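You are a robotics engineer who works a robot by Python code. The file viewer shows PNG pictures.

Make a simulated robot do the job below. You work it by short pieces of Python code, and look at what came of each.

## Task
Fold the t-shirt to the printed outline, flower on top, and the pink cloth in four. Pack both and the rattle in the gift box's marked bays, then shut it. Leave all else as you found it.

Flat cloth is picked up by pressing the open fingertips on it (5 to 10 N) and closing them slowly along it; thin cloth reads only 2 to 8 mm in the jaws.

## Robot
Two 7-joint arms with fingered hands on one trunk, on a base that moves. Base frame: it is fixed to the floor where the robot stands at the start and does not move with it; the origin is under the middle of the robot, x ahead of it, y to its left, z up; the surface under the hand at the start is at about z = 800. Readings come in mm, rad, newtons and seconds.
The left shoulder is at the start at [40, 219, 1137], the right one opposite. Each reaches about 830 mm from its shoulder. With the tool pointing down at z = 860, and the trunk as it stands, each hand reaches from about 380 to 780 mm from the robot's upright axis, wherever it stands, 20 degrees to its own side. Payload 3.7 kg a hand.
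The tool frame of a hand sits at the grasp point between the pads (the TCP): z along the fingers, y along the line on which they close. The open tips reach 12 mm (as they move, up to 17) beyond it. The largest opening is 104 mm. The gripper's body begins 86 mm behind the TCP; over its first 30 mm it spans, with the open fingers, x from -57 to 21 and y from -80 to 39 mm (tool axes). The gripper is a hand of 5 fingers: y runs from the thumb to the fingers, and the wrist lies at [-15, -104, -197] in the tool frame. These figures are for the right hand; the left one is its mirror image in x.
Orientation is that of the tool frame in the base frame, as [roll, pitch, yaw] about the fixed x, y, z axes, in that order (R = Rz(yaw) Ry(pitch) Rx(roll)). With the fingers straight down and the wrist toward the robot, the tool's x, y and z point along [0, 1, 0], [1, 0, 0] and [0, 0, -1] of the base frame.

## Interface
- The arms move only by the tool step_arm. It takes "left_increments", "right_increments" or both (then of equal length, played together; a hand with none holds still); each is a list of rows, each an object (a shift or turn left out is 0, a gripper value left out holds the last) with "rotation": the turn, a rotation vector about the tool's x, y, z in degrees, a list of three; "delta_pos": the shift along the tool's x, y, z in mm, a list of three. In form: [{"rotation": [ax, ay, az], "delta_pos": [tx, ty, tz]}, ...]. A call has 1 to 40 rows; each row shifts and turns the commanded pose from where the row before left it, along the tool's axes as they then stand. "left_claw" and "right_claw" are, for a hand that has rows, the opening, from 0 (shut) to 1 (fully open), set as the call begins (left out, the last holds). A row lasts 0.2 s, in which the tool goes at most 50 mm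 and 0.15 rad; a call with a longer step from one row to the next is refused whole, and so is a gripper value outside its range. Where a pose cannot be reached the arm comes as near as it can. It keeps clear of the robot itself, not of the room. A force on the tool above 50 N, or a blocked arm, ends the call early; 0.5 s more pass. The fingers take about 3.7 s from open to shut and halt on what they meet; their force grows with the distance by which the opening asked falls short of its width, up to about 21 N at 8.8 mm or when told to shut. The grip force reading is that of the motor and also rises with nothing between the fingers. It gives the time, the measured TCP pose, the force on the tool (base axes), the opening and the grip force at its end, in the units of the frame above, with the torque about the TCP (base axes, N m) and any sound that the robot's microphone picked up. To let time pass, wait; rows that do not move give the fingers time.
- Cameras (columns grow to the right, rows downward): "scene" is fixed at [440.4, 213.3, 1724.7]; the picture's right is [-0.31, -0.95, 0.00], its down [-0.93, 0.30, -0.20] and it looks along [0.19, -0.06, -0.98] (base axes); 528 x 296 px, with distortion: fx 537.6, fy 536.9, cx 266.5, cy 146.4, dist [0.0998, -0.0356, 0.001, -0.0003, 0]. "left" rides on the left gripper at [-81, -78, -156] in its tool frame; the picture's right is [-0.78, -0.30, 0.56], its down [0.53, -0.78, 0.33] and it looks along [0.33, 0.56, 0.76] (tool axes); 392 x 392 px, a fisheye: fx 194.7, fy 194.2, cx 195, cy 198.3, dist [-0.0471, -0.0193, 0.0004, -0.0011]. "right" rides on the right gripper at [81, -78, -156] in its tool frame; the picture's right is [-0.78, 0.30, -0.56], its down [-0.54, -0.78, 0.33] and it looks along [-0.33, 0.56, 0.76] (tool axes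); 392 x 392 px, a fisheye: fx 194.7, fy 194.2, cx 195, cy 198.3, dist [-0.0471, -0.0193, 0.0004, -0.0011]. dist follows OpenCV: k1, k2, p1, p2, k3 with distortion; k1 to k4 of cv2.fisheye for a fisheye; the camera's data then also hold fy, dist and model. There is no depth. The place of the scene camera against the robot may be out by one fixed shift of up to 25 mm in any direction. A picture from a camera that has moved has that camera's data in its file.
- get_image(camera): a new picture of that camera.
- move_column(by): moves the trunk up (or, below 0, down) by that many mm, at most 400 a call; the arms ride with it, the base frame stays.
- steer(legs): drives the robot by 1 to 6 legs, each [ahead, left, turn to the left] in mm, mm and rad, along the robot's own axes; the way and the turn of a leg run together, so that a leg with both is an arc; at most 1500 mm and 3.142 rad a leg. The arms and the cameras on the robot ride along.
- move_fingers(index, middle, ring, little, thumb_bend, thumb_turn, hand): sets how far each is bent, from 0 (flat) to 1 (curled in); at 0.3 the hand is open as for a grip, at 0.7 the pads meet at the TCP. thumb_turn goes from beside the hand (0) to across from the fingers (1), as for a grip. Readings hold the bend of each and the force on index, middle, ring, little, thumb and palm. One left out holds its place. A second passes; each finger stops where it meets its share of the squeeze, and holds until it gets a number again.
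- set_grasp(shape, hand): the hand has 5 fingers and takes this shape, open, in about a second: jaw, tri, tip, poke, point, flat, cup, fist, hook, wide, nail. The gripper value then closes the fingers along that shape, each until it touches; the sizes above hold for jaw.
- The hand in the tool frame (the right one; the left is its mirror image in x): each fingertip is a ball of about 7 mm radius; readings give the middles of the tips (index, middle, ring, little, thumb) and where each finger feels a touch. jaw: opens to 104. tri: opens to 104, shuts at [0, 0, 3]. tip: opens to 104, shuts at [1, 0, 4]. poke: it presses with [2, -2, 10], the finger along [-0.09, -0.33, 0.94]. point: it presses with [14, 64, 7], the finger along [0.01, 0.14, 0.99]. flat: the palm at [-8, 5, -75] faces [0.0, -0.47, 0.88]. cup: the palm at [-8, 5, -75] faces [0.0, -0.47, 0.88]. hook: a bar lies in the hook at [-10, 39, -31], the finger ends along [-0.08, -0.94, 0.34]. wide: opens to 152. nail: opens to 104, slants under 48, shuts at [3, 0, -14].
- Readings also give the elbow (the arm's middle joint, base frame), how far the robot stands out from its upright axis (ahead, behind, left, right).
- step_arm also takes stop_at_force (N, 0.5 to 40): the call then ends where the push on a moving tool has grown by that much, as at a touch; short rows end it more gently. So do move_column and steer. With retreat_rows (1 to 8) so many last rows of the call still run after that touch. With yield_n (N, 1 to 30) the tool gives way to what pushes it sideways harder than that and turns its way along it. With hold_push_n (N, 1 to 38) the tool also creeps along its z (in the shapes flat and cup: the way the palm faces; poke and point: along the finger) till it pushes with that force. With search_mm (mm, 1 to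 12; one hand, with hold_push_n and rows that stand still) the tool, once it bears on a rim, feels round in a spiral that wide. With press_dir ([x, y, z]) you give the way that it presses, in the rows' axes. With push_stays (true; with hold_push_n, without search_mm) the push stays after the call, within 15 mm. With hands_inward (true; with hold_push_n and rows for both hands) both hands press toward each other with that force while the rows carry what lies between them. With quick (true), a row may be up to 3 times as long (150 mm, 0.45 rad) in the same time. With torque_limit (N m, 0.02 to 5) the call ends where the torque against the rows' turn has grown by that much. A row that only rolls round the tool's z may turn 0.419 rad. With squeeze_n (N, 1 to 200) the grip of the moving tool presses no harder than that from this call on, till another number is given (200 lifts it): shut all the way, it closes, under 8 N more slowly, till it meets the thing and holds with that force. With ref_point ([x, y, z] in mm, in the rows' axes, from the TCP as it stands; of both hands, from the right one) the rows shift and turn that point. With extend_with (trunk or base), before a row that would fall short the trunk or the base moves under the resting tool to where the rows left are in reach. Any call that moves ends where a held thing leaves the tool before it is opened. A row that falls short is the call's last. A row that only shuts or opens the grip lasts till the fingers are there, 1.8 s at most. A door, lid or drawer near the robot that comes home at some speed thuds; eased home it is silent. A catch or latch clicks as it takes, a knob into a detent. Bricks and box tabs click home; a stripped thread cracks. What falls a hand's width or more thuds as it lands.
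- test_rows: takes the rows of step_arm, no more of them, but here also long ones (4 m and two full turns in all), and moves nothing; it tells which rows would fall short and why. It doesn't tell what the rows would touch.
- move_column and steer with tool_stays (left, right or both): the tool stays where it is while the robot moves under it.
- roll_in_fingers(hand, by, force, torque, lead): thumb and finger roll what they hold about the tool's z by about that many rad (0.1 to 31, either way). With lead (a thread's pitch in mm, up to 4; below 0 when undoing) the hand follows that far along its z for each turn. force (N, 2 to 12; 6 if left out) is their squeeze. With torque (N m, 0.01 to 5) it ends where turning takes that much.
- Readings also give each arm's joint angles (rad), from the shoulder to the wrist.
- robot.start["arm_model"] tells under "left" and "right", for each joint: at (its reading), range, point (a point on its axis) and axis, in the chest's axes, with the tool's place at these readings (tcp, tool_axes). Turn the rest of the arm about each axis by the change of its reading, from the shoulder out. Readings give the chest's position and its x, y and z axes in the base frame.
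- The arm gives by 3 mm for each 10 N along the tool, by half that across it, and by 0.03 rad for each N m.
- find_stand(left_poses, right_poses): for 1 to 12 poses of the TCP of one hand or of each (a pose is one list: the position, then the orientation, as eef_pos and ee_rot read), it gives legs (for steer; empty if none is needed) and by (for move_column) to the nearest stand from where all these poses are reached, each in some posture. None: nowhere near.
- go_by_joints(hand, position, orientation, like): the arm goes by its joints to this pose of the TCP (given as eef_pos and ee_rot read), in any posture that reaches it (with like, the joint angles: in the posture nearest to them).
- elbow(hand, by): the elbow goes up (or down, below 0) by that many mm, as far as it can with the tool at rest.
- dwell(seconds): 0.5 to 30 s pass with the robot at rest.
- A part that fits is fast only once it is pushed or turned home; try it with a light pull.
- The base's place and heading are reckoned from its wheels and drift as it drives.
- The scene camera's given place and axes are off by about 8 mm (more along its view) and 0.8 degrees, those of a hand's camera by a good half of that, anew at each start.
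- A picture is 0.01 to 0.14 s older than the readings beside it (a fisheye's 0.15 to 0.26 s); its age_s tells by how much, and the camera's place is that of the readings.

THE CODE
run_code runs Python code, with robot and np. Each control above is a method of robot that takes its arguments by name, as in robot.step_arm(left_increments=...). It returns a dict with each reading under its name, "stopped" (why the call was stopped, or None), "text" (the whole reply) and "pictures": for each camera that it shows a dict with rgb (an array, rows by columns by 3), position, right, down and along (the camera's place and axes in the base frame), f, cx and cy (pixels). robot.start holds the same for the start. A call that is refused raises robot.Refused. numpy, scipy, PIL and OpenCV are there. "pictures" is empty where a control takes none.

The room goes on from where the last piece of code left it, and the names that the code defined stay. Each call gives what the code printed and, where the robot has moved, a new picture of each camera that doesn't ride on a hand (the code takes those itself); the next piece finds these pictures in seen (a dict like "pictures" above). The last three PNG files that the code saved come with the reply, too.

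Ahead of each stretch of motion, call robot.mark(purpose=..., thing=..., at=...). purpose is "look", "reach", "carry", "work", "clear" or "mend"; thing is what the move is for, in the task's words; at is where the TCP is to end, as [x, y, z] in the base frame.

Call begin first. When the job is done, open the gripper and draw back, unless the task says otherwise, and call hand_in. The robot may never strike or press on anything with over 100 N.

Request:
begin()

```text
The code runs in /workdir/runs/start0.
time: 0.0
left_eef_pos: [597.6, 215.8, 1006.9]
left_ee_rot: [3.14, 0.005, 1.569]
left_contact_force: [0.0, 0.0, 0.0]
left_wrist_torque: [0.0, 0.0, 0.0]
left_grip_width: 103.7
left_gripper_force: 0.1
left_shape: jaw
left_bend: [0.3, 0.3, 0.3, 0.3, 0.3, 0.97]
left_finger forces: [0.0, 0.1, 0.0, 0.0, 0.0, 0.0]
left_fingertips: [[-5.8, 57.8, 3.6], [10.7, 59.1, 3.9], [28.1, 60.5, -0.4], [43.0, 57.1, -19.8], [0.6, -59.1, 1.4]]
left_joint angles: [1.311, 0.684, -0.948, 1.593, 0.913, -1.534, 0.702]
left_elbow: [291.0, 407.0, 1082.0]
right_eef_pos: [426.1, 32.0, 1157.5]
right_ee_rot: [-3.133, 0.003, 1.573]
right_contact_force: [0.0, 0.0, 0.0]
right_wrist_torque: [0.0, 0.0, 0.0]
right_grip_width: 103.7
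right_gripper_force: 0.1
right_shape: jaw
right_bend: [0.3, 0.3, 0.3, 0.3, 0.3, 0.97]
right_finger forces: [0.0, 0.1, 0.0, 0.1, 0.1, 0.1]
right_fingertips: [[6.1, 57.9, 2.8], [-10.0, 58.3, 4.4], [-28.6, 59.3, 0.1], [-43.0, 56.0, -19.4], [-0.3, -59.3, 1.6]]
right_joint angles: [2.084, 0.223, -1.395, 1.728, -1.67, 1.735, -1.66]
right_elbow: [312.1, -270.0, 1293.9]
trunk travel left (down, up): [-374.0, 98.0]
robot x, y, heading: [-3.5, 2.4, -0.0]
stands out: [670.0, 360.0, 490.0, 330.0]
chest position: [2.7, 1.1, 1136.0]
chest axes: [[1.0, 0.0, -0.0025], [0.0, 1.0, -0.0011], [0.0025, 0.0011, 1.0]]
at 0 s; pictures: scene
```

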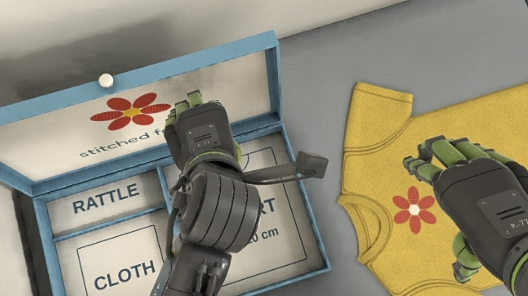

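```python
import numpy as np, cv2, json
from PIL import Image
print(robot.start.keys())
for k,v in robot.start.items():
    if k not in('pictures','text'): print(k, v)
def save(p,name,s=2):
    im=Image.fromarray(p['rgb']); im=im.resize((im.width*s,im.height*s),Image.LANCZOS); im.save(name)
P={}
for c in ['scene','left','right']:
    r=robot.get_image(camera=c); 
    p=r['pictures'][c]; P[c]=p
    print({k:v for k,v in p.items() if k!='rgb'})
    save(p,c+'.png',3 if c=='scene' else 2)
```

```text
dict_keys(['stopped', 'text', 'time', 'left_eef_pos', 'left_ee_rot', 'left_contact_force', 'left_wrist_torque', 'left_grip_width', 'left_gripper_force', 'left_shape', 'left_bend', 'left_finger forces', 'left_fingertips', 'left_joint angles', 'left_elbow', 'right_eef_pos', 'right_ee_rot', 'right_contact_force', 'right_wrist_torque', 'right_grip_width', 'right_gripper_force', 'right_shape', 'right_bend', 'right_finger forces', 'right_fingertips', 'right_joint angles', 'right_elbow', 'trunk travel left (down, up)', 'robot x, y, heading', 'stands out', 'chest position', 'chest axes', 'pictures', 'arm_model'])
stopped None
time 0.0
left_eef_pos [597.6, 215.8, 1006.9]
left_ee_rot [3.14, 0.005, 1.569]
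left_contact_force [0.0, 0.0, 0.0]
left_wrist_torque [0.0, 0.0, 0.0]
left_grip_width 103.7
left_gripper_force 0.1
left_shape jaw
left_bend [0.3, 0.3, 0.3, 0.3, 0.3, 0.97]
left_finger forces [0.0, 0.1, 0.0, 0.0, 0.0, 0.0]
left_fingertips [[-5.8, 57.8, 3.6], [10.7, 59.1, 3.9], [28.1, 60.5, -0.4], [43.0, 57.1, -19.8], [0.6, -59.1, 1.4]]
left_joint angles [1.311, 0.684, -0.948, 1.593, 0.913, -1.534, 0.702]
left_elbow [291.0, 407.0, 1082.0]
right_eef_pos [426.1, 32.0, 1157.5]
right_ee_rot [-3.133, 0.003, 1.573]
right_contact_force [0.0, 0.0, 0.0]
right_wrist_torque [0.0, 0.0, 0.0]
right_grip_width 103.7
right_gripper_force 0.1
right_shape jaw
right_bend [0.3, 0.3, 0.3, 0.3, 0.3, 0.97]
right_finger forces [0.0, 0.1, 0.0, 0.1, 0.1, 0.1]
right_fingertips [[6.1, 57.9, 2.8], [-10.0, 58.3, 4.4], [-28.6, 59.3, 0.1], [-43.0, 56.0, -19.4], [-0.3, -59.3, 1.6]]
right_joint angles [2.084, 0.223, -1.395, 1.728, -1.67, 1.735, -1.66]
right_elbow [312.1, -270.0, 1293.9]
trunk travel left (down, up) [-374.0, 98.0]
robot x, y, heading [-3.5, 2.4, -0.0]
stands out [670.0, 360.0, 490.0, 330.0]
chest position [2.7, 1.1, 1136.0]
chest axes [[1.0, 0.0, -0.0025], [0.0, 1.0, -0.0011], [0.0025, 0.0011, 1.0]]
arm_model {'left': {'at': [1.31004, 0.68347, -0.94719, 1.59314, 0.91281, -1.53397, 0.70127], 'range': [[-1.15192, 2.96706], [-0.40143, 2.56563], [-2.56563, 2.56563], [0.03491, 2.51327], [-2.86234, 2.86234], [-2.00713, 2.00713], [-3.00197, 3.00197]], 'point': [[37.2, 149.4, 0.8], [37.2, 217.9, 0.9], [108.5, 278.0, -17.9], [287.9, 405.7, -53.0], [362.0, 357.7, -15.8], [487.0, 229.5, 71.3], [520.4, 229.3, 27.6]], 'axis': [[0.0, -1.0, -0.0011], [0.2554, -0.0011, 0.9668], [-0.7497, -0.6317, 0.1974], [0.1492, -0.4518, -0.8796], [-0.6279, 0.6439, -0.4372], [-0.5132, -0.7649, -0.3894], [-0.6078, 0.0036, 0.7941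]], 'slides': [False, False, False, False, False, False, False], 'tcp': [592.9, 213.6, -125.1], 'tool_axes': [[0.0011, 1.0, -0.0037], [1.0, -0.0011, 0.0075], [0.0075, -0.0037, -1.0]]}, 'right': {'at': [2.08392, 0.22393, -1.39522, 1.7277, -1.67098, 1.73556, -1.66051], 'range': [[-1.15192, 2.96706], [-0.40143, 2.56563], [-2.56563, 2.56563], [0.03491, 2.51327], [-2.86234, 2.86234], [-2.00713, 2.00713], [-3.00197, 3.00197]], 'point': [[37.2, -151.9, 0.5], [37.2, -220.4, 0.4], [117.9, -241.6, 46.2], [308.4, -271.8, 158.1], [322.6, -181.1, 185.5], [316.7, 14.6, 221.8], [349.6, 14.6, 177.7]], 'axis': [[0.0, -1.0, -0.0011], [0.493, 0.001, -0.87], [0.8483, -0.2225, 0.4805], [-0.5192, -0.1712, 0.8373], [-0.0298, 0.9828, 0.1824], [-0.7979, 0.0865, -0.5965], [0.5988, 0.0, -0.8009]], 'slides': [False, False, False, False, False, False, False], 'tcp': [420.4, 29.5, 24.1], 'tool_axes': [[-0.0024, 1.0, -0.0018], [1.0, 0.0024, -0.0038], [-0.0038, -0.0019, -1.0]]}}
{'position': array([ 440.4,  213.3, 1724.7]), 'right': array([-0.3059, -0.9521,  0.    ]), 'down': array([-0.9337,  0.3   , -0.1955]), 'along': array([ 0.1862, -0.0598, -0.9807]), 'f': 537.6, 'cx': 266.5, 'cy': 146.4, 'fy': 536.9, 'dist': array([ 0.0998, -0.0356,  0.001 , -0.0003,  0.    ]), 'model': 'radial', 'age_s': 0.11}
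{'position': array([ 519.8,  135.2, 1161.9]), 'right': array([-0.2968, -0.7794, -0.5518]), 'down': array([-0.7747,  0.5344, -0.3381]), 'along': array([ 0.5584,  0.3271, -0.7623]), 'f': 194.7, 'cx': 195.0, 'cy': 198.3, 'fy': 194.2, 'dist': array([-0.0471, -0.0193,  0.0004, -0.0011]), 'model': 'fisheye', 'age_s': 0.185}
{'position': array([ 349.6,  113.8, 1313.3]), 'right': array([ 0.3019, -0.7728,  0.5583]), 'down': array([-0.7792, -0.5374, -0.3224]), 'along': array([ 0.5492, -0.3377, -0.7644]), 'f': 194.7, 'cx': 195.0, 'cy': 198.3, 'fy': 194.2, 'dist': array([-0.0471, -0.0193,  0.0004, -0.0011]), 'model': 'fisheye', 'age_s': 0.165}
at 0 s; pictures: scene.png, left.png, right.png
```

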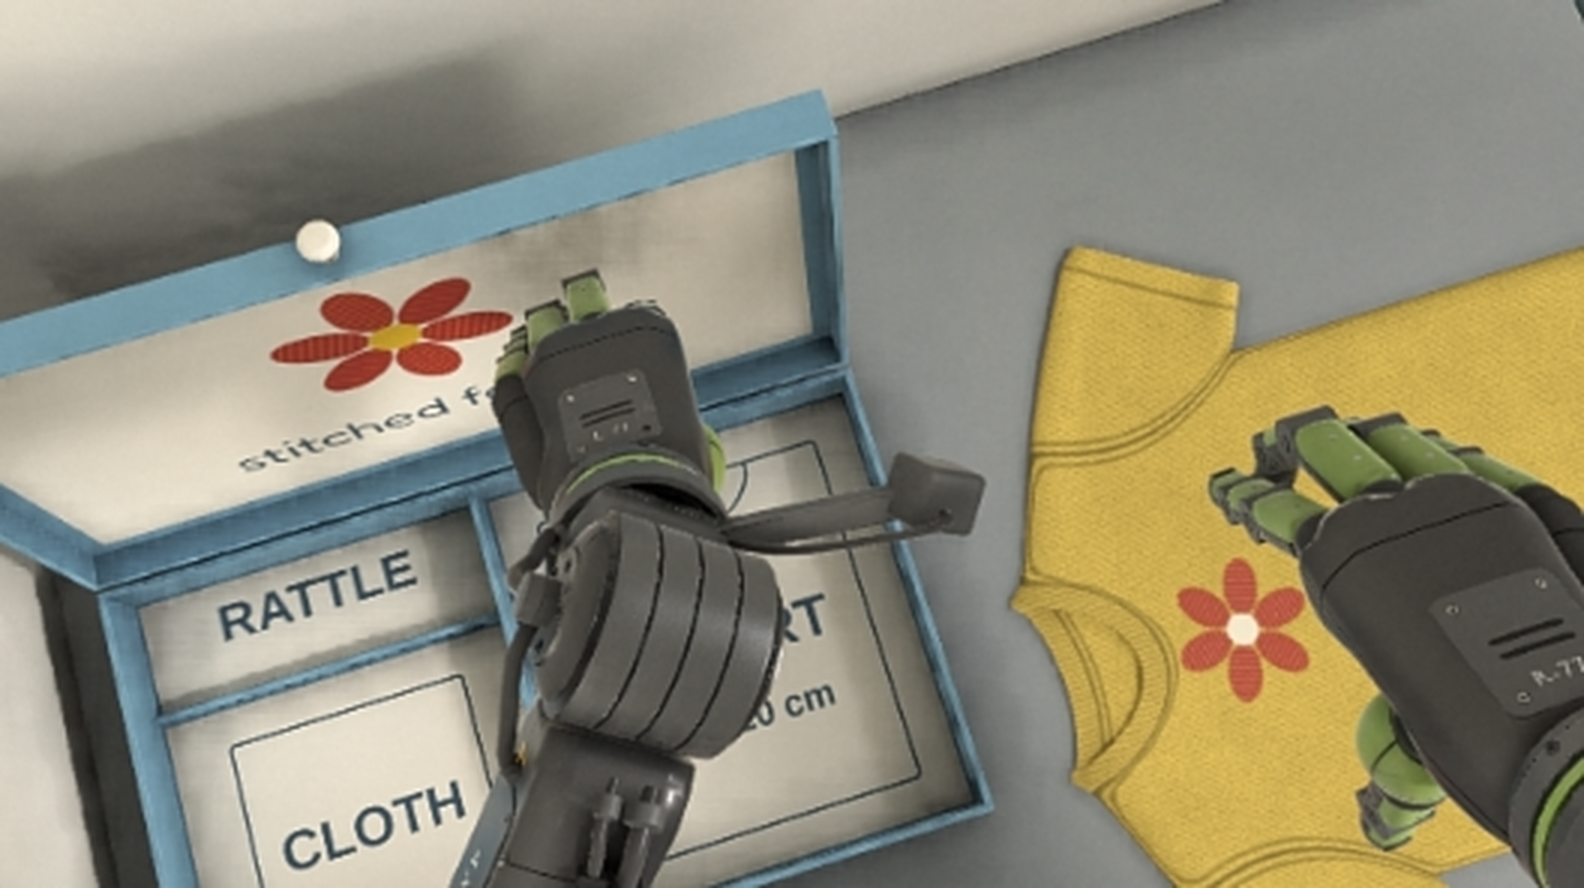

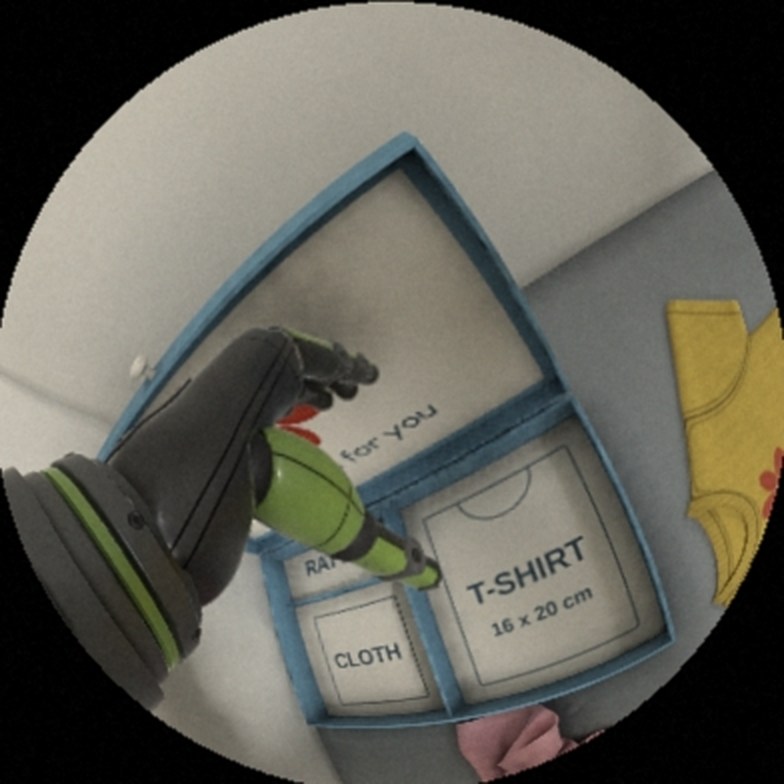

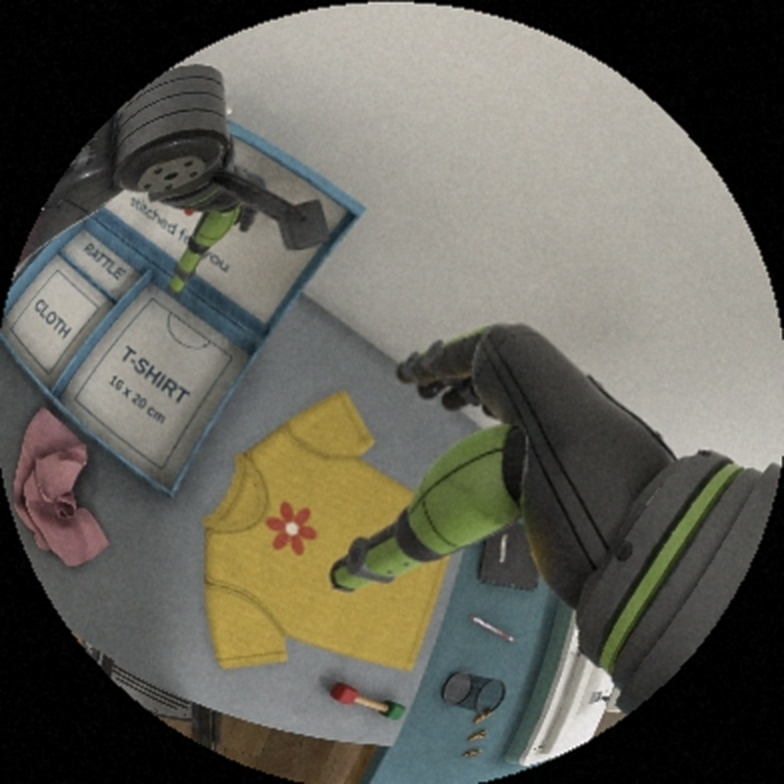

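```python
from scipy.spatial.transform import Rotation as Rot
from PIL import ImageDraw
def proj(p,X):
    X=np.asarray(X,float); sh=X.shape[:-1]; X=X.reshape(-1,3)
    d=X-p['position']; x=d@p['right']; y=d@p['down']; z=d@p['along']
    k=p['dist']
    if p['model']=='fisheye':
        r=np.hypot(x,y); th=np.arctan2(r,z); t2=th*th
        td=th*(1+k[0]*t2+k[1]*t2**2+k[2]*t2**3+k[3]*t2**4)
        s=td/np.maximum(r,1e-9); u=x*s; v=y*s
        bad=th>1.35
    else:
        a=x/z;b=y/z;r2=a*a+b*b; g=1+k[0]*r2+k[1]*r2**2+k[4]*r2**3
        u=a*g+2*k[2]*a*b+k[3]*(r2+2*a*a); v=b*g+k[2]*(r2+2*b*b)+2*k[3]*a*b
        bad=(z<=0)|(r2>0.8)
    o=np.stack([u*p['f']+p['cx'],v*p['fy']+p['cy']],-1); o[bad]=-1000
    return o.reshape(sh+(2,))
def ray(p,u,v):
    K=np.array([[p['f'],0,p['cx']],[0,p['fy'],p['cy']],[0,0,1]])
    if p['model']=='fisheye':
        a=(u-p['cx'])/p['f'];b=(v-p['cy'])/p['fy'];td=np.hypot(a,b);th=td;k=p['dist']
        for i in range(30):
            t2=th*th; th=td/(1+k[0]*t2+k[1]*t2**2+k[2]*t2**3+k[3]*t2**4)
        d=np.array([a/max(td,1e-9)*np.sin(th),b/max(td,1e-9)*np.sin(th),np.cos(th)])
    else:
        q=cv2.undistortPoints(np.array([[[u,v]]],float),K,np.array(p['dist'],float))[0,0]; d=np.array([q[0],q[1],1.])
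    d=d[0]*p['right']+d[1]*p['down']+d[2]*p['along']
    return d/np.linalg.norm(d)
def hit(p,u,v,z=800):
    d=ray(p,u,v); return p['position']+d*(z-p['position'][2])/d[2]
def tri(obs):
    A=np.zeros((3,3));b=np.zeros(3)
    for p,u,v in obs:
        d=ray(p,u,v);M=np.eye(3)-np.outer(d,d);A+=M;b+=M@p['position']
    X=np.linalg.solve(A,b)
    return X,[np.round(proj(p,X)-[u,v],1) for p,u,v in obs]
def top(p,name=None,z=800,xr=(150,900),yr=(-500,600),s=1.2,grid=50,pts=None):
    W=int((yr[1]-yr[0])*s);H=int((xr[1]-xr[0])*s)
    yy,xx=np.meshgrid(yr[1]-np.arange(W)/s,xr[1]-np.arange(H)/s)
    uv=proj(p,np.stack([xx,yy,np.full_like(xx,z)],-1)).astype(np.float32)
    im=cv2.remap(p['rgb'],uv[...,0],uv[...,1],cv2.INTER_CUBIC)
    if name is None: return im
    I=Image.fromarray(im);D=ImageDraw.Draw(I,'RGBA')
    if grid:
        for x in range(int(np.ceil(xr[0]/grid)*grid),int(xr[1])+1,grid):
            D.line([(0,(xr[1]-x)*s),(W,(xr[1]-x)*s)],fill=(0,255,255,70));D.text((2,(xr[1]-x)*s),str(x),fill=(255,0,0,255))
        for y in range(int(np.ceil(yr[0]/grid)*grid),int(yr[1])+1,grid):
            D.line([((yr[1]-y)*s,0),((yr[1]-y)*s,H)],fill=(0,255,255,70));D.text(((yr[1]-y)*s+2,2),str(y),fill=(255,0,0,255))
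    if pts is not None:
        for q in pts:
            a,b=(yr[1]-q[1])*s,(xr[1]-q[0])*s; D.ellipse([a-3,b-3,a+3,b+3],outline=(0,0,255,255))
    I.save(name); return im
for c in P: top(P[c],'top_'+c+'.png')
```

```text
at 0 s; pictures: top_scene.png, top_left.png, top_right.png
```

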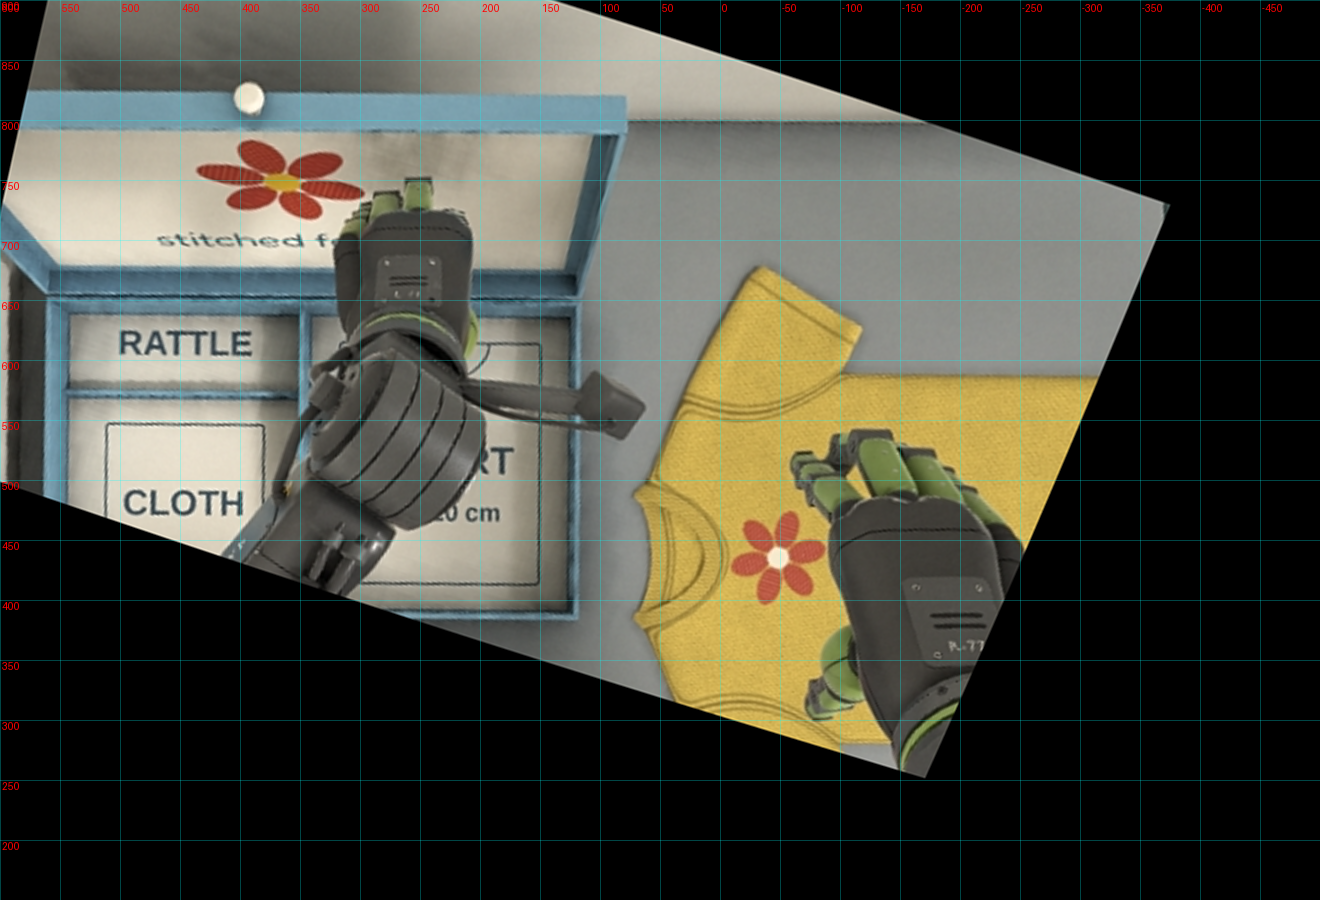

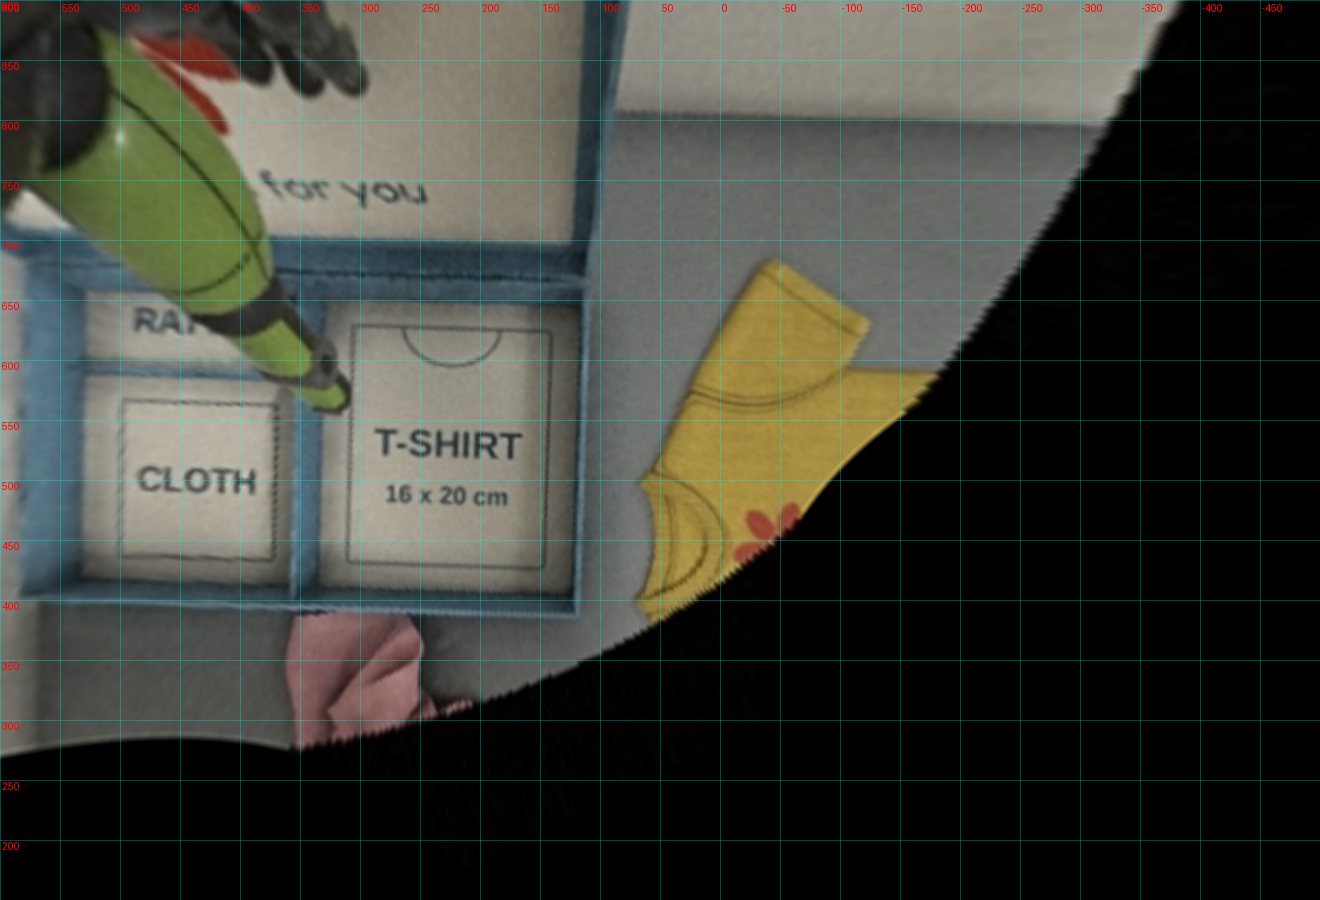

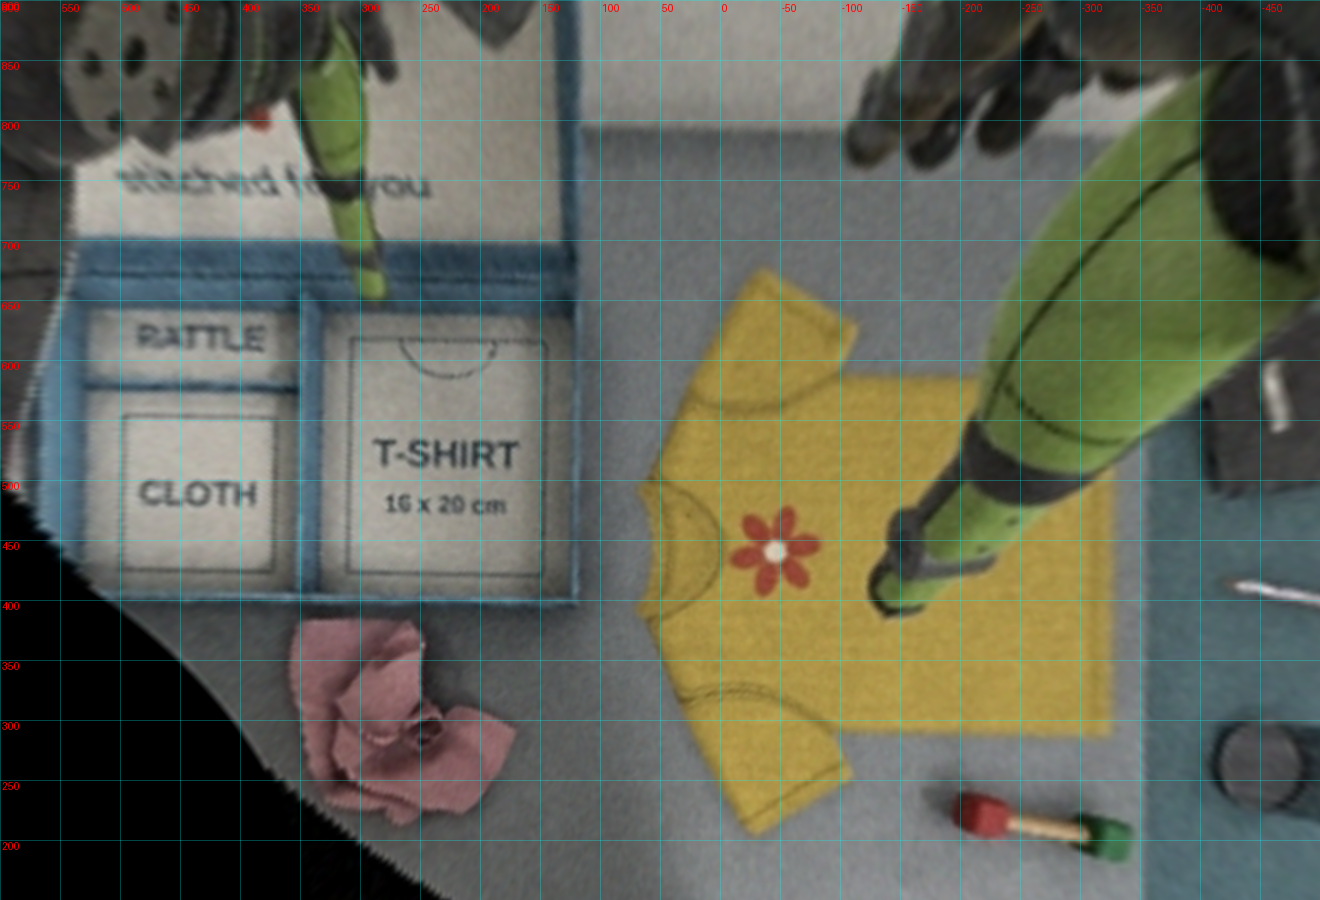

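```python
def avg(cam,n=6):
    ps=[robot.get_image(camera=cam)['pictures'][cam] for i in range(n)]
    p=dict(ps[-1]); p['rgb']=np.mean([q['rgb'].astype(float) for q in ps],0).round().astype(np.uint8); return p
P={c:avg(c) for c in P}
top(P['right'],'a.png',xr=(-100,900),yr=(-1000,600),s=0.9,grid=100)
top(P['right'],'b.png',xr=(170,420),yr=(130,400),s=4)
save(P['right'],'c.png',4)
```

```text
at 0 s; pictures: a.png, b.png, c.png
```

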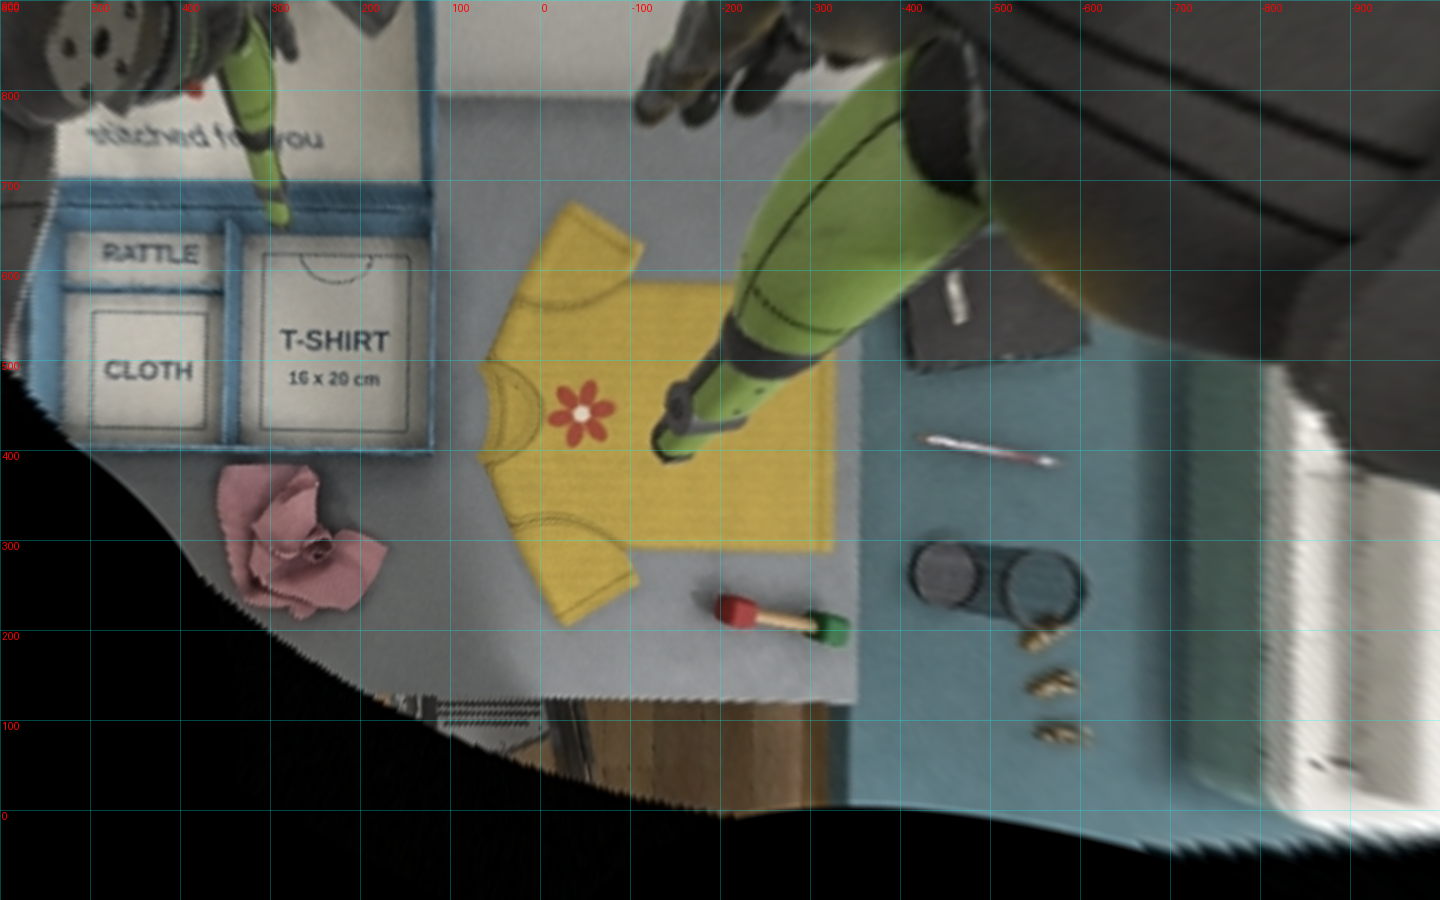

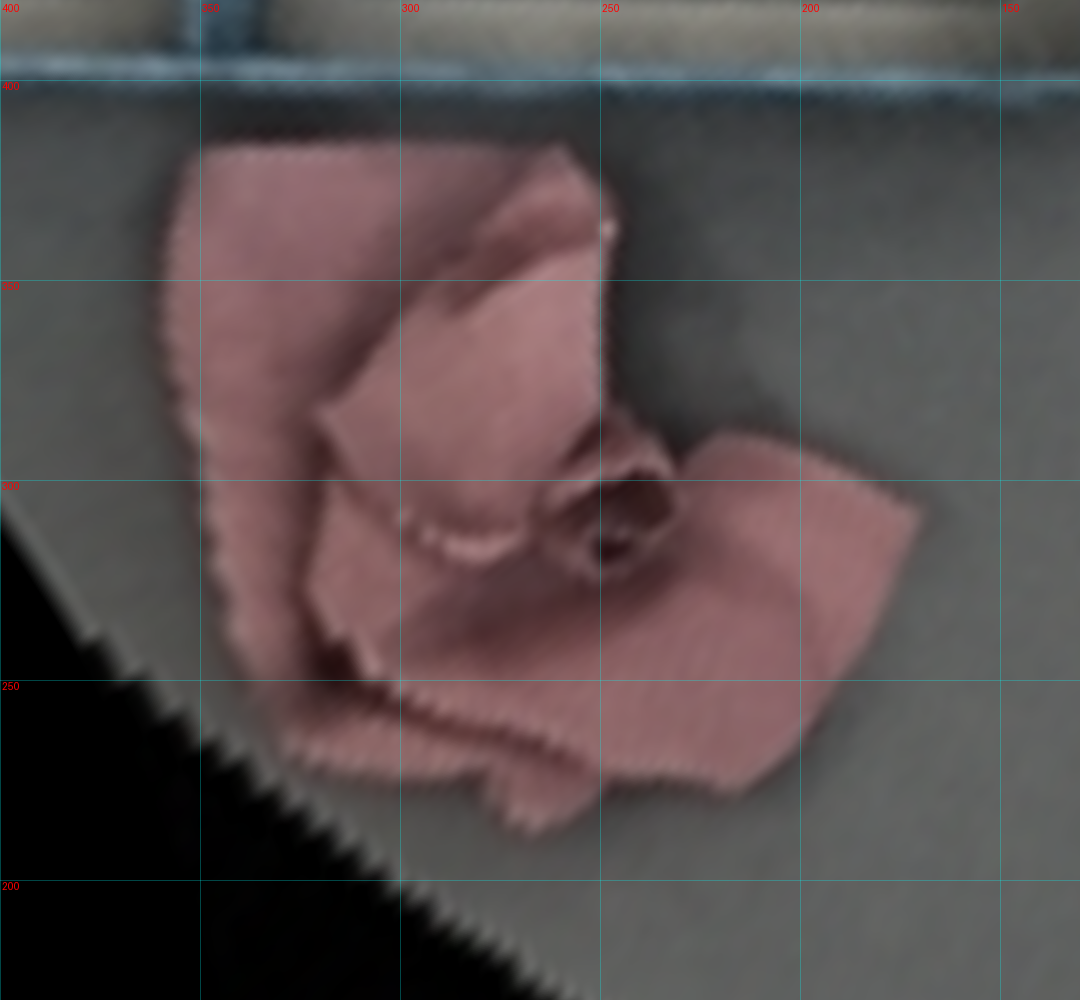

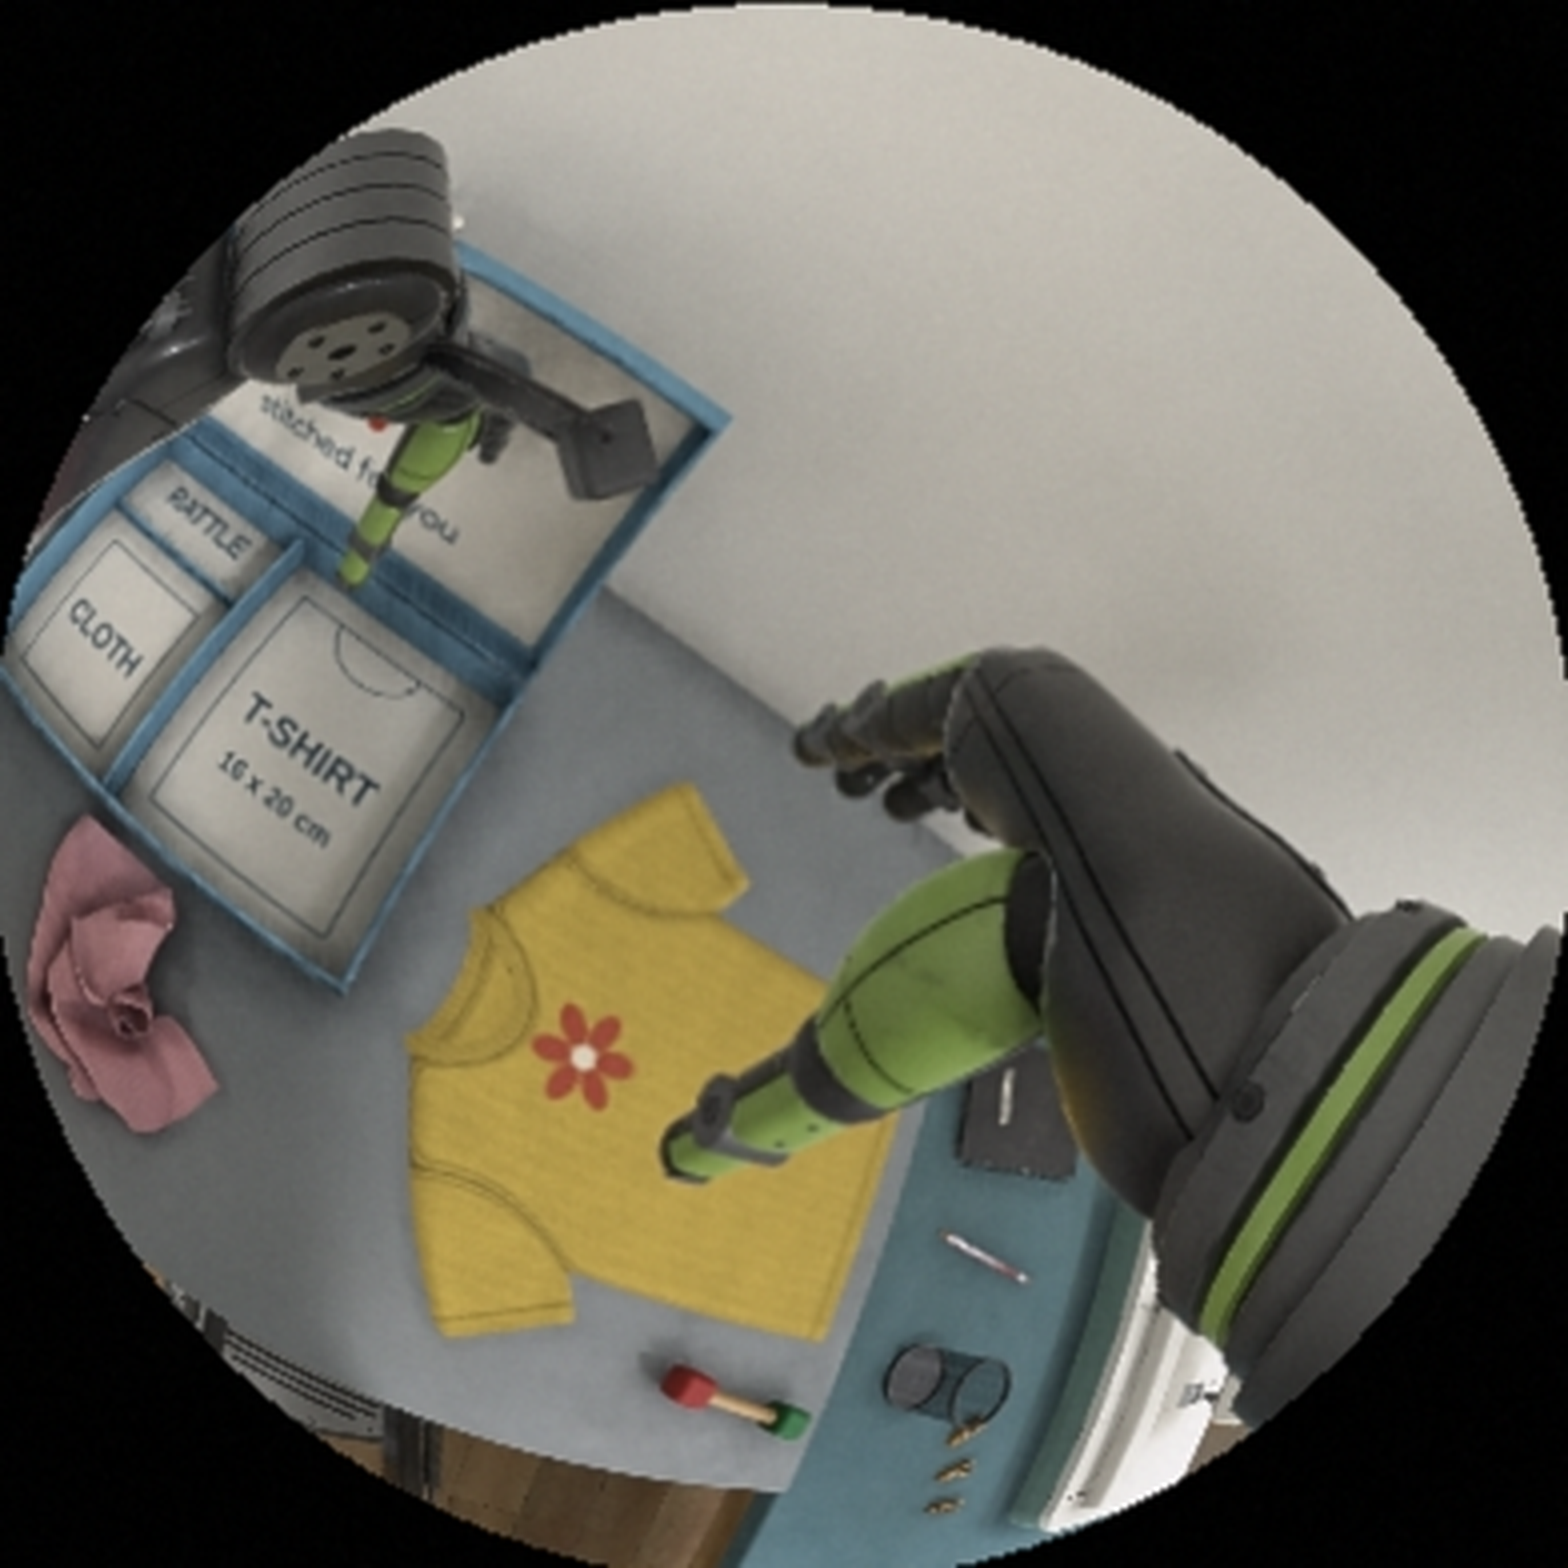

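```python
def crop(p,name,u0,v0,u1,v1,s=6,grid=10,marks=None):
    im=Image.fromarray(p['rgb']).crop((u0,v0,u1,v1)).resize(((u1-u0)*s,(v1-v0)*s),Image.BICUBIC)
    D=ImageDraw.Draw(im,'RGBA')
    if grid:
        for u in range(-(-u0//grid)*grid,u1,grid):
            a=(u-u0+.5)*s; D.line([(a,0),(a,im.height)],fill=(0,255,255,40)); D.text((a+2,2),str(u),fill=(255,0,0,255))
        for v in range(-(-v0//grid)*grid,v1,grid):
            a=(v-v0+.5)*s; D.line([(0,a),(im.width,a)],fill=(0,255,255,40)); D.text((2,a+2),str(v),fill=(255,0,0,255))
    if marks is not None:
        for X in marks:
            u,v=proj(p,X); a,b=(u-u0+.5)*s,(v-v0+.5)*s; D.ellipse([a-4,b-4,a+4,b+4],outline=(0,0,255,255),width=2)
    im.save(name)
P0=dict(P)
def px(u,v,s): return ((u+.5)/s-.5,(v+.5)/s-.5)
S,L,R_=P['scene'],P['left'],P['right']
obs={'lid top front right':[(S,*px(836,136,3)),(L,*px(416,148,2)),(R_,*px(712,432,4))],
'lid top back right':[(S,*px(821,90,3)),(L,*px(409,131,2)),(R_,*px(733,417,4))],
'knob':[(S,*px(318,241,3)),(L,*px(139,367,2)),(R_,*px(457,222,4))],
'box near right top':[(S,*px(993,810,3)),(L,*px(675,640,2)),(R_,*px(344,994,4))],
'box far right top':[(S,*px(849,370,3)),(L,*px(572,397,2)),(R_,*px(527,685,4))],
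'outline near right':[(S,*px(920,776,3)),(L,*px(638,626,2)),(R_,*px(322,936,4))],
'outline far right':[(S,*px(815,441,3)),(L,*px(567,445,2)),(R_,*px(465,712,4))],
'sleeve tip':[(S,*px(1073,247,3)),(L,*px(668,300,2)),(R_,*px(692,783,4))],
'sleeve 2':[(S,*px(1239,283,3)),(L,*px(740,301,2)),(R_,*px(749,885,4))],
'cloth outl far left':[(S,*px(231,747,3)),(L,*px(314,617,2)),(R_,*px(115,536,4))],
'box far left top':[(S,*px(98,592,3)),(L,*px(259,553,2))],
}
for k,o in obs.items():
    X,e=tri(o); print(k,X.round(0),e)
```

```text
lid top front right [ 681.  118. 1081.] [array([2. , 0.3]), array([-1.2,  4.2]), array([ 1.5, -0.9])]
lid top back right [ 702.  115. 1082.] [array([ 4.1, -0.3]), array([-3.2,  4.9]), array([ 1.2, -0.8])]
knob [ 703.  328. 1094.] [array([ 4.8, -5.1]), array([1.2, 3.5]), array([-1.4, -1.6])]
box near right top [390. 120. 816.] [array([-0.4, -3.8]), array([-0.2,  1. ]), array([-0.8,  1.3])]
box far right top [639. 118. 846.] [array([ 1.7, -2. ]), array([-0.8,  2.8]), array([ 0.2, -0.3])]
outline near right [419. 150. 784.] [array([-0.9, -3.9]), array([-0.4,  1.6]), array([-0.4,  1.4])]
outline far right [617. 145. 802.] [array([ 1.6, -3.1]), array([-1.2,  3.7]), array([0.4, 0.1])]
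sleeve tip [675. -34. 813.] [array([ 1.7, -0.4]), array([-0.1,  2.8]), array([ 1. , -1.1])]
sleeve 2 [ 622. -113.  816.] [array([-0. ,  1.1]), array([-0.5,  1.5]), array([ 1.6, -0.4])]
cloth outl far left [561. 515. 782.] [array([-0.7, -7. ]), array([0.9, 2.9]), array([-0.7,  0.4])]
box far left top [661. 549. 825.] [array([-0.1, -7.6]), array([0.6, 4.3])]
at 0 s; pictures: none, as the robot has not moved
```

```python
from scipy.optimize import least_squares
AM=robot.start['arm_model']
def rotm(a,t):
    a=np.asarray(a,float);a=a/np.linalg.norm(a);K=np.array([[0,-a[2],a[1]],[a[2],0,-a[0]],[-a[1],a[0],0]]);return np.eye(3)+np.sin(t)*K+(1-np.cos(t))*K@K
def fk(h,q):
    m=AM[h];R=np.eye(3);t=np.zeros(3);pts=[];axs=[]
    for i in range(7):
        p=np.array(m['point'][i]);pts.append(R@p+t);axs.append(R@np.array(m['axis'][i]))
        Ri=rotm(m['axis'][i],q[i]-m['at'][i]); t=t+R@(p-Ri@p); R=R@Ri
    return R@np.array(m['tcp'])+t,R@np.array(m['tool_axes']).T,np.array(pts),np.array(axs)
def RD(psi=0,pitch=0,roll=0):
    # fingers down; psi: heading of tool y (deg); pitch>0: fingertips lean along tool y; roll>0: fingertips lean along tool x
    R0=np.array([[0,1,0],[1,0,0],[0,0,-1.]]).T
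    return rotm([0,0,1],np.radians(psi))@R0@rotm([1,0,0],-np.radians(pitch))@rotm([0,1,0],np.radians(roll))
def ik(h,p,R,q0,n=60):
    lo,hi=np.array(AM[h]['range']).T; q=np.array(q0,float); mid=(lo+hi)/2; half=(hi-lo)/2
    for it in range(n):
        t,Rc,pts,axs=fk(h,q)
        e=np.r_[(p-t)/300,Rot.from_matrix(R@Rc.T).as_rotvec()]
        J=np.vstack([np.cross(axs,t-pts).T/300,axs.T])
        Ji=J.T@np.linalg.inv(J@J.T+1e-3*np.eye(6))
        g=-((q-mid)/half)**5*0.15*(it<n-8)
        dq=Ji@e+(np.eye(7)-Ji@J)@g
        q=np.clip(q+dq*min(1,0.4/np.abs(dq).max()),lo+0.02,hi-0.02)
    t,Rc,pts,axs=fk(h,q)
    return q,np.linalg.norm(p-t),np.degrees(np.linalg.norm(Rot.from_matrix(R@Rc.T).as_rotvec())),np.min(np.minimum(q-lo,hi-q)),pts
for h in AM:
    t,R,pts,axs=fk(h,AM[h]['at']); print(h,t,np.linalg.norm(pts[3]-pts[1]),np.linalg.norm(pts[5]-pts[3]))
import time
t0=time.time()
for h,pos in [('left',(500,50,-330)),('left',(500,-100,-330)),('left',(500,250,-330)),('right',(620,-128,-330)),('right',(500,-310,-330)),('right',(500,100,-330))]:
    print(h,pos)
    for sg in (1,-1):
        q=np.array(AM[h]['at']); out=[]
        for psi in range(0,181,30):
            q,ep,er,mg,pts=ik(h,np.array(pos,float),RD(sg*psi),q,40)
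            out.append(f"{sg*psi}:{ep:.0f}/{er:.0f}/{mg:.2f}")
        print('   ',' '.join(out))
print(time.time()-t0)
```

```text
left [ 592.9  213.6 -125.1] 317.84357788069275 293.49231676485164
right [420.4  29.5  24.1] 317.9004403897547 293.51582580842216
left (500, 50, -330)
    0:0/0/0.55 30:0/0/0.24 60:0/0/0.14 90:0/0/0.14 120:0/0/0.03 150:9/13/0.02 180:64/35/0.02
    0:0/0/0.55 -30:0/0/0.73 -60:0/0/0.89 -90:0/0/0.88 -120:0/0/0.54 -150:0/0/0.26 -180:0/0/0.05
left (500, -100, -330)
    0:0/0/0.40 30:0/0/0.23 60:7/1/0.02 90:207/6/0.02 120:175/15/0.02 150:125/9/0.02 180:70/35/0.02
    0:0/0/0.40 -30:0/0/0.55 -60:0/0/0.59 -90:0/0/0.50 -120:0/0/0.27 -150:36/3/0.02 -180:83/8/0.02
left (500, 250, -330)
    0:0/0/0.60 30:0/0/0.46 60:0/0/0.18 90:0/0/0.13 120:0/0/0.11 150:6/9/0.02 180:59/24/0.02
    0:0/0/0.60 -30:0/0/0.73 -60:0/0/0.96 -90:0/0/0.67 -120:0/0/0.37 -150:0/0/0.17 -180:0/0/0.09
right (620, -128, -330)
    0:0/0/0.62 30:0/0/0.21 60:36/54/0.02 90:64/94/0.02 120:188/105/0.02 150:254/135/0.02 180:234/150/0.02
    0:0/0/0.62 -30:0/0/0.64 -60:0/0/0.51 -90:4/0/0.17 -120:51/3/0.13 -150:78/5/0.03 -180:89/5/0.05
right (500, -310, -330)
    0:0/0/0.50 30:3/5/0.02 60:40/60/0.02 90:67/100/0.02 120:82/139/0.02 150:97/153/0.02 180:248/81/0.02
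    0:0/0/0.50 -30:0/0/0.37 -60:0/0/0.46 -90:0/0/0.34 -120:0/0/0.26 -150:0/0/0.18 -180:0/0/0.13
right (500, 100, -330)
    0:0/0/0.35 30:0/0/0.51 60:0/0/0.19 90:36/54/0.02 120:64/110/0.02 150:116/131/0.02 180:107/158/0.02
    0:0/0/0.35 -30:0/0/0.17 -60:24/2/0.02 -90:210/9/0.02 -120:173/16/0.02 -150:129/13/0.02 -180:82/8/0.02
0.8908672332763672
at 0 s; pictures: none, as the robot has not moved
```

```python
for u,v in [(0,372),(110,425)]:
    d=ray(L,*px(u,v,2)); print('corner on x=800:',(L['position']+d*(800-L['position'][0])/d[0]).round(0))
top(L,'a.png',xr=(100,900),yr=(0,1000),s=1,grid=100)
CH=np.array([2.7,1.1,1136.])
qreg=np.array(AM['left']['at'])
for h,p in [('right',(518,-303,900)),('right',(518,-303,812)),('right',(400,-303,980)),('right',(630,-303,812)),('left',(518,15,812)),('left',(400,15,980)),('left',(630,15,812))]:
    q,ep,er,mg,pts=ik(h,np.array(p)-CH,RD(0),qreg); print(h,p,q.round(2),round(ep,1),round(mg,2),'elbow',(pts[3]+CH).round(0))
qT=ik('right',np.array([518,-303,900])-CH,RD(0),qreg)[0]
q0=np.array(AM['right']['at'])
for s in np.linspace(0,1,11):
    t,R,pts,_=fk('right',q0+(qT-q0)*s); print(round(s,1),(t+CH).round(0),'wrist',(pts[5]+CH).round(0),'elbow',(pts[3]+CH).round(0))
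```

```text
corner on x=800: [ 800.  540. 1244.]
corner on x=800: [ 800.  539. 1057.]
right (518, -303, 900) [ 1.02  1.1  -1.01  1.9   0.93 -1.22  0.77] 0.0 0.62 elbow [ 181. -494. 1062.]
right (518, -303, 812) [ 0.8   1.05 -1.    1.82  0.75 -1.06  0.79] 0.0 0.69 elbow [ 173. -485. 1024.]
right (400, -303, 980) [ 1.07  1.42 -0.87  2.34  1.16 -1.36  0.9 ] 0.0 0.18 elbow [ 102. -530. 1117.]
right (630, -303, 812) [ 0.99  0.75 -1.01  1.29  0.84 -1.01  0.51] 0.0 1.0 elbow [ 251. -422. 1012.]
left (518, 15, 812) [ 1.09  0.34 -1.38  1.68  0.5  -1.45  1.3 ] 0.0 0.56 elbow [313. 306. 999.]
left (400, 15, 980) [ 1.88  0.38 -1.72  2.17  1.16 -1.53  1.83] 0.0 0.34 elbow [ 328.  317. 1227.]
left (630, 15, 812) [ 1.15  0.16 -1.27  1.13  0.57 -1.21  1.  ] 0.0 0.56 elbow [ 331.  250. 1013.]
0.0 [ 423.   31. 1160.] wrist [ 319.   16. 1358.] elbow [ 311. -271. 1294.]
0.1 [ 385.   82. 1145.] wrist [ 349.  -17. 1343.] elbow [ 321. -298. 1263.]
0.2 [ 357.  118. 1178.] wrist [ 376.  -51. 1323.] elbow [ 325. -325. 1231.]
0.3 [ 366.  127. 1238.] wrist [ 398.  -86. 1299.] elbow [ 323. -351. 1198.]
0.4 [ 417.  102. 1292.] wrist [ 416. -121. 1271.] elbow [ 315. -376. 1168.]
0.5 [ 497.   46. 1311.] wrist [ 429. -156. 1241.] elbow [ 302. -400. 1139.]
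0.6 [ 578.  -32. 1280.] wrist [ 436. -190. 1210.] elbow [ 284. -422. 1114.]
0.7 [ 633. -116. 1201.] wrist [ 438. -224. 1179.] elbow [ 262. -443. 1093.]
0.8 [ 642. -195. 1094.] wrist [ 434. -257. 1149.] elbow [ 237. -462. 1077.]
0.9 [ 600. -258.  985.] wrist [ 426. -288. 1122.] elbow [ 210. -479. 1067.]
1.0 [ 518. -303.  900.] wrist [ 413. -318. 1097.] elbow [ 181. -494. 1062.]
at 0 s; pictures: a.png
```

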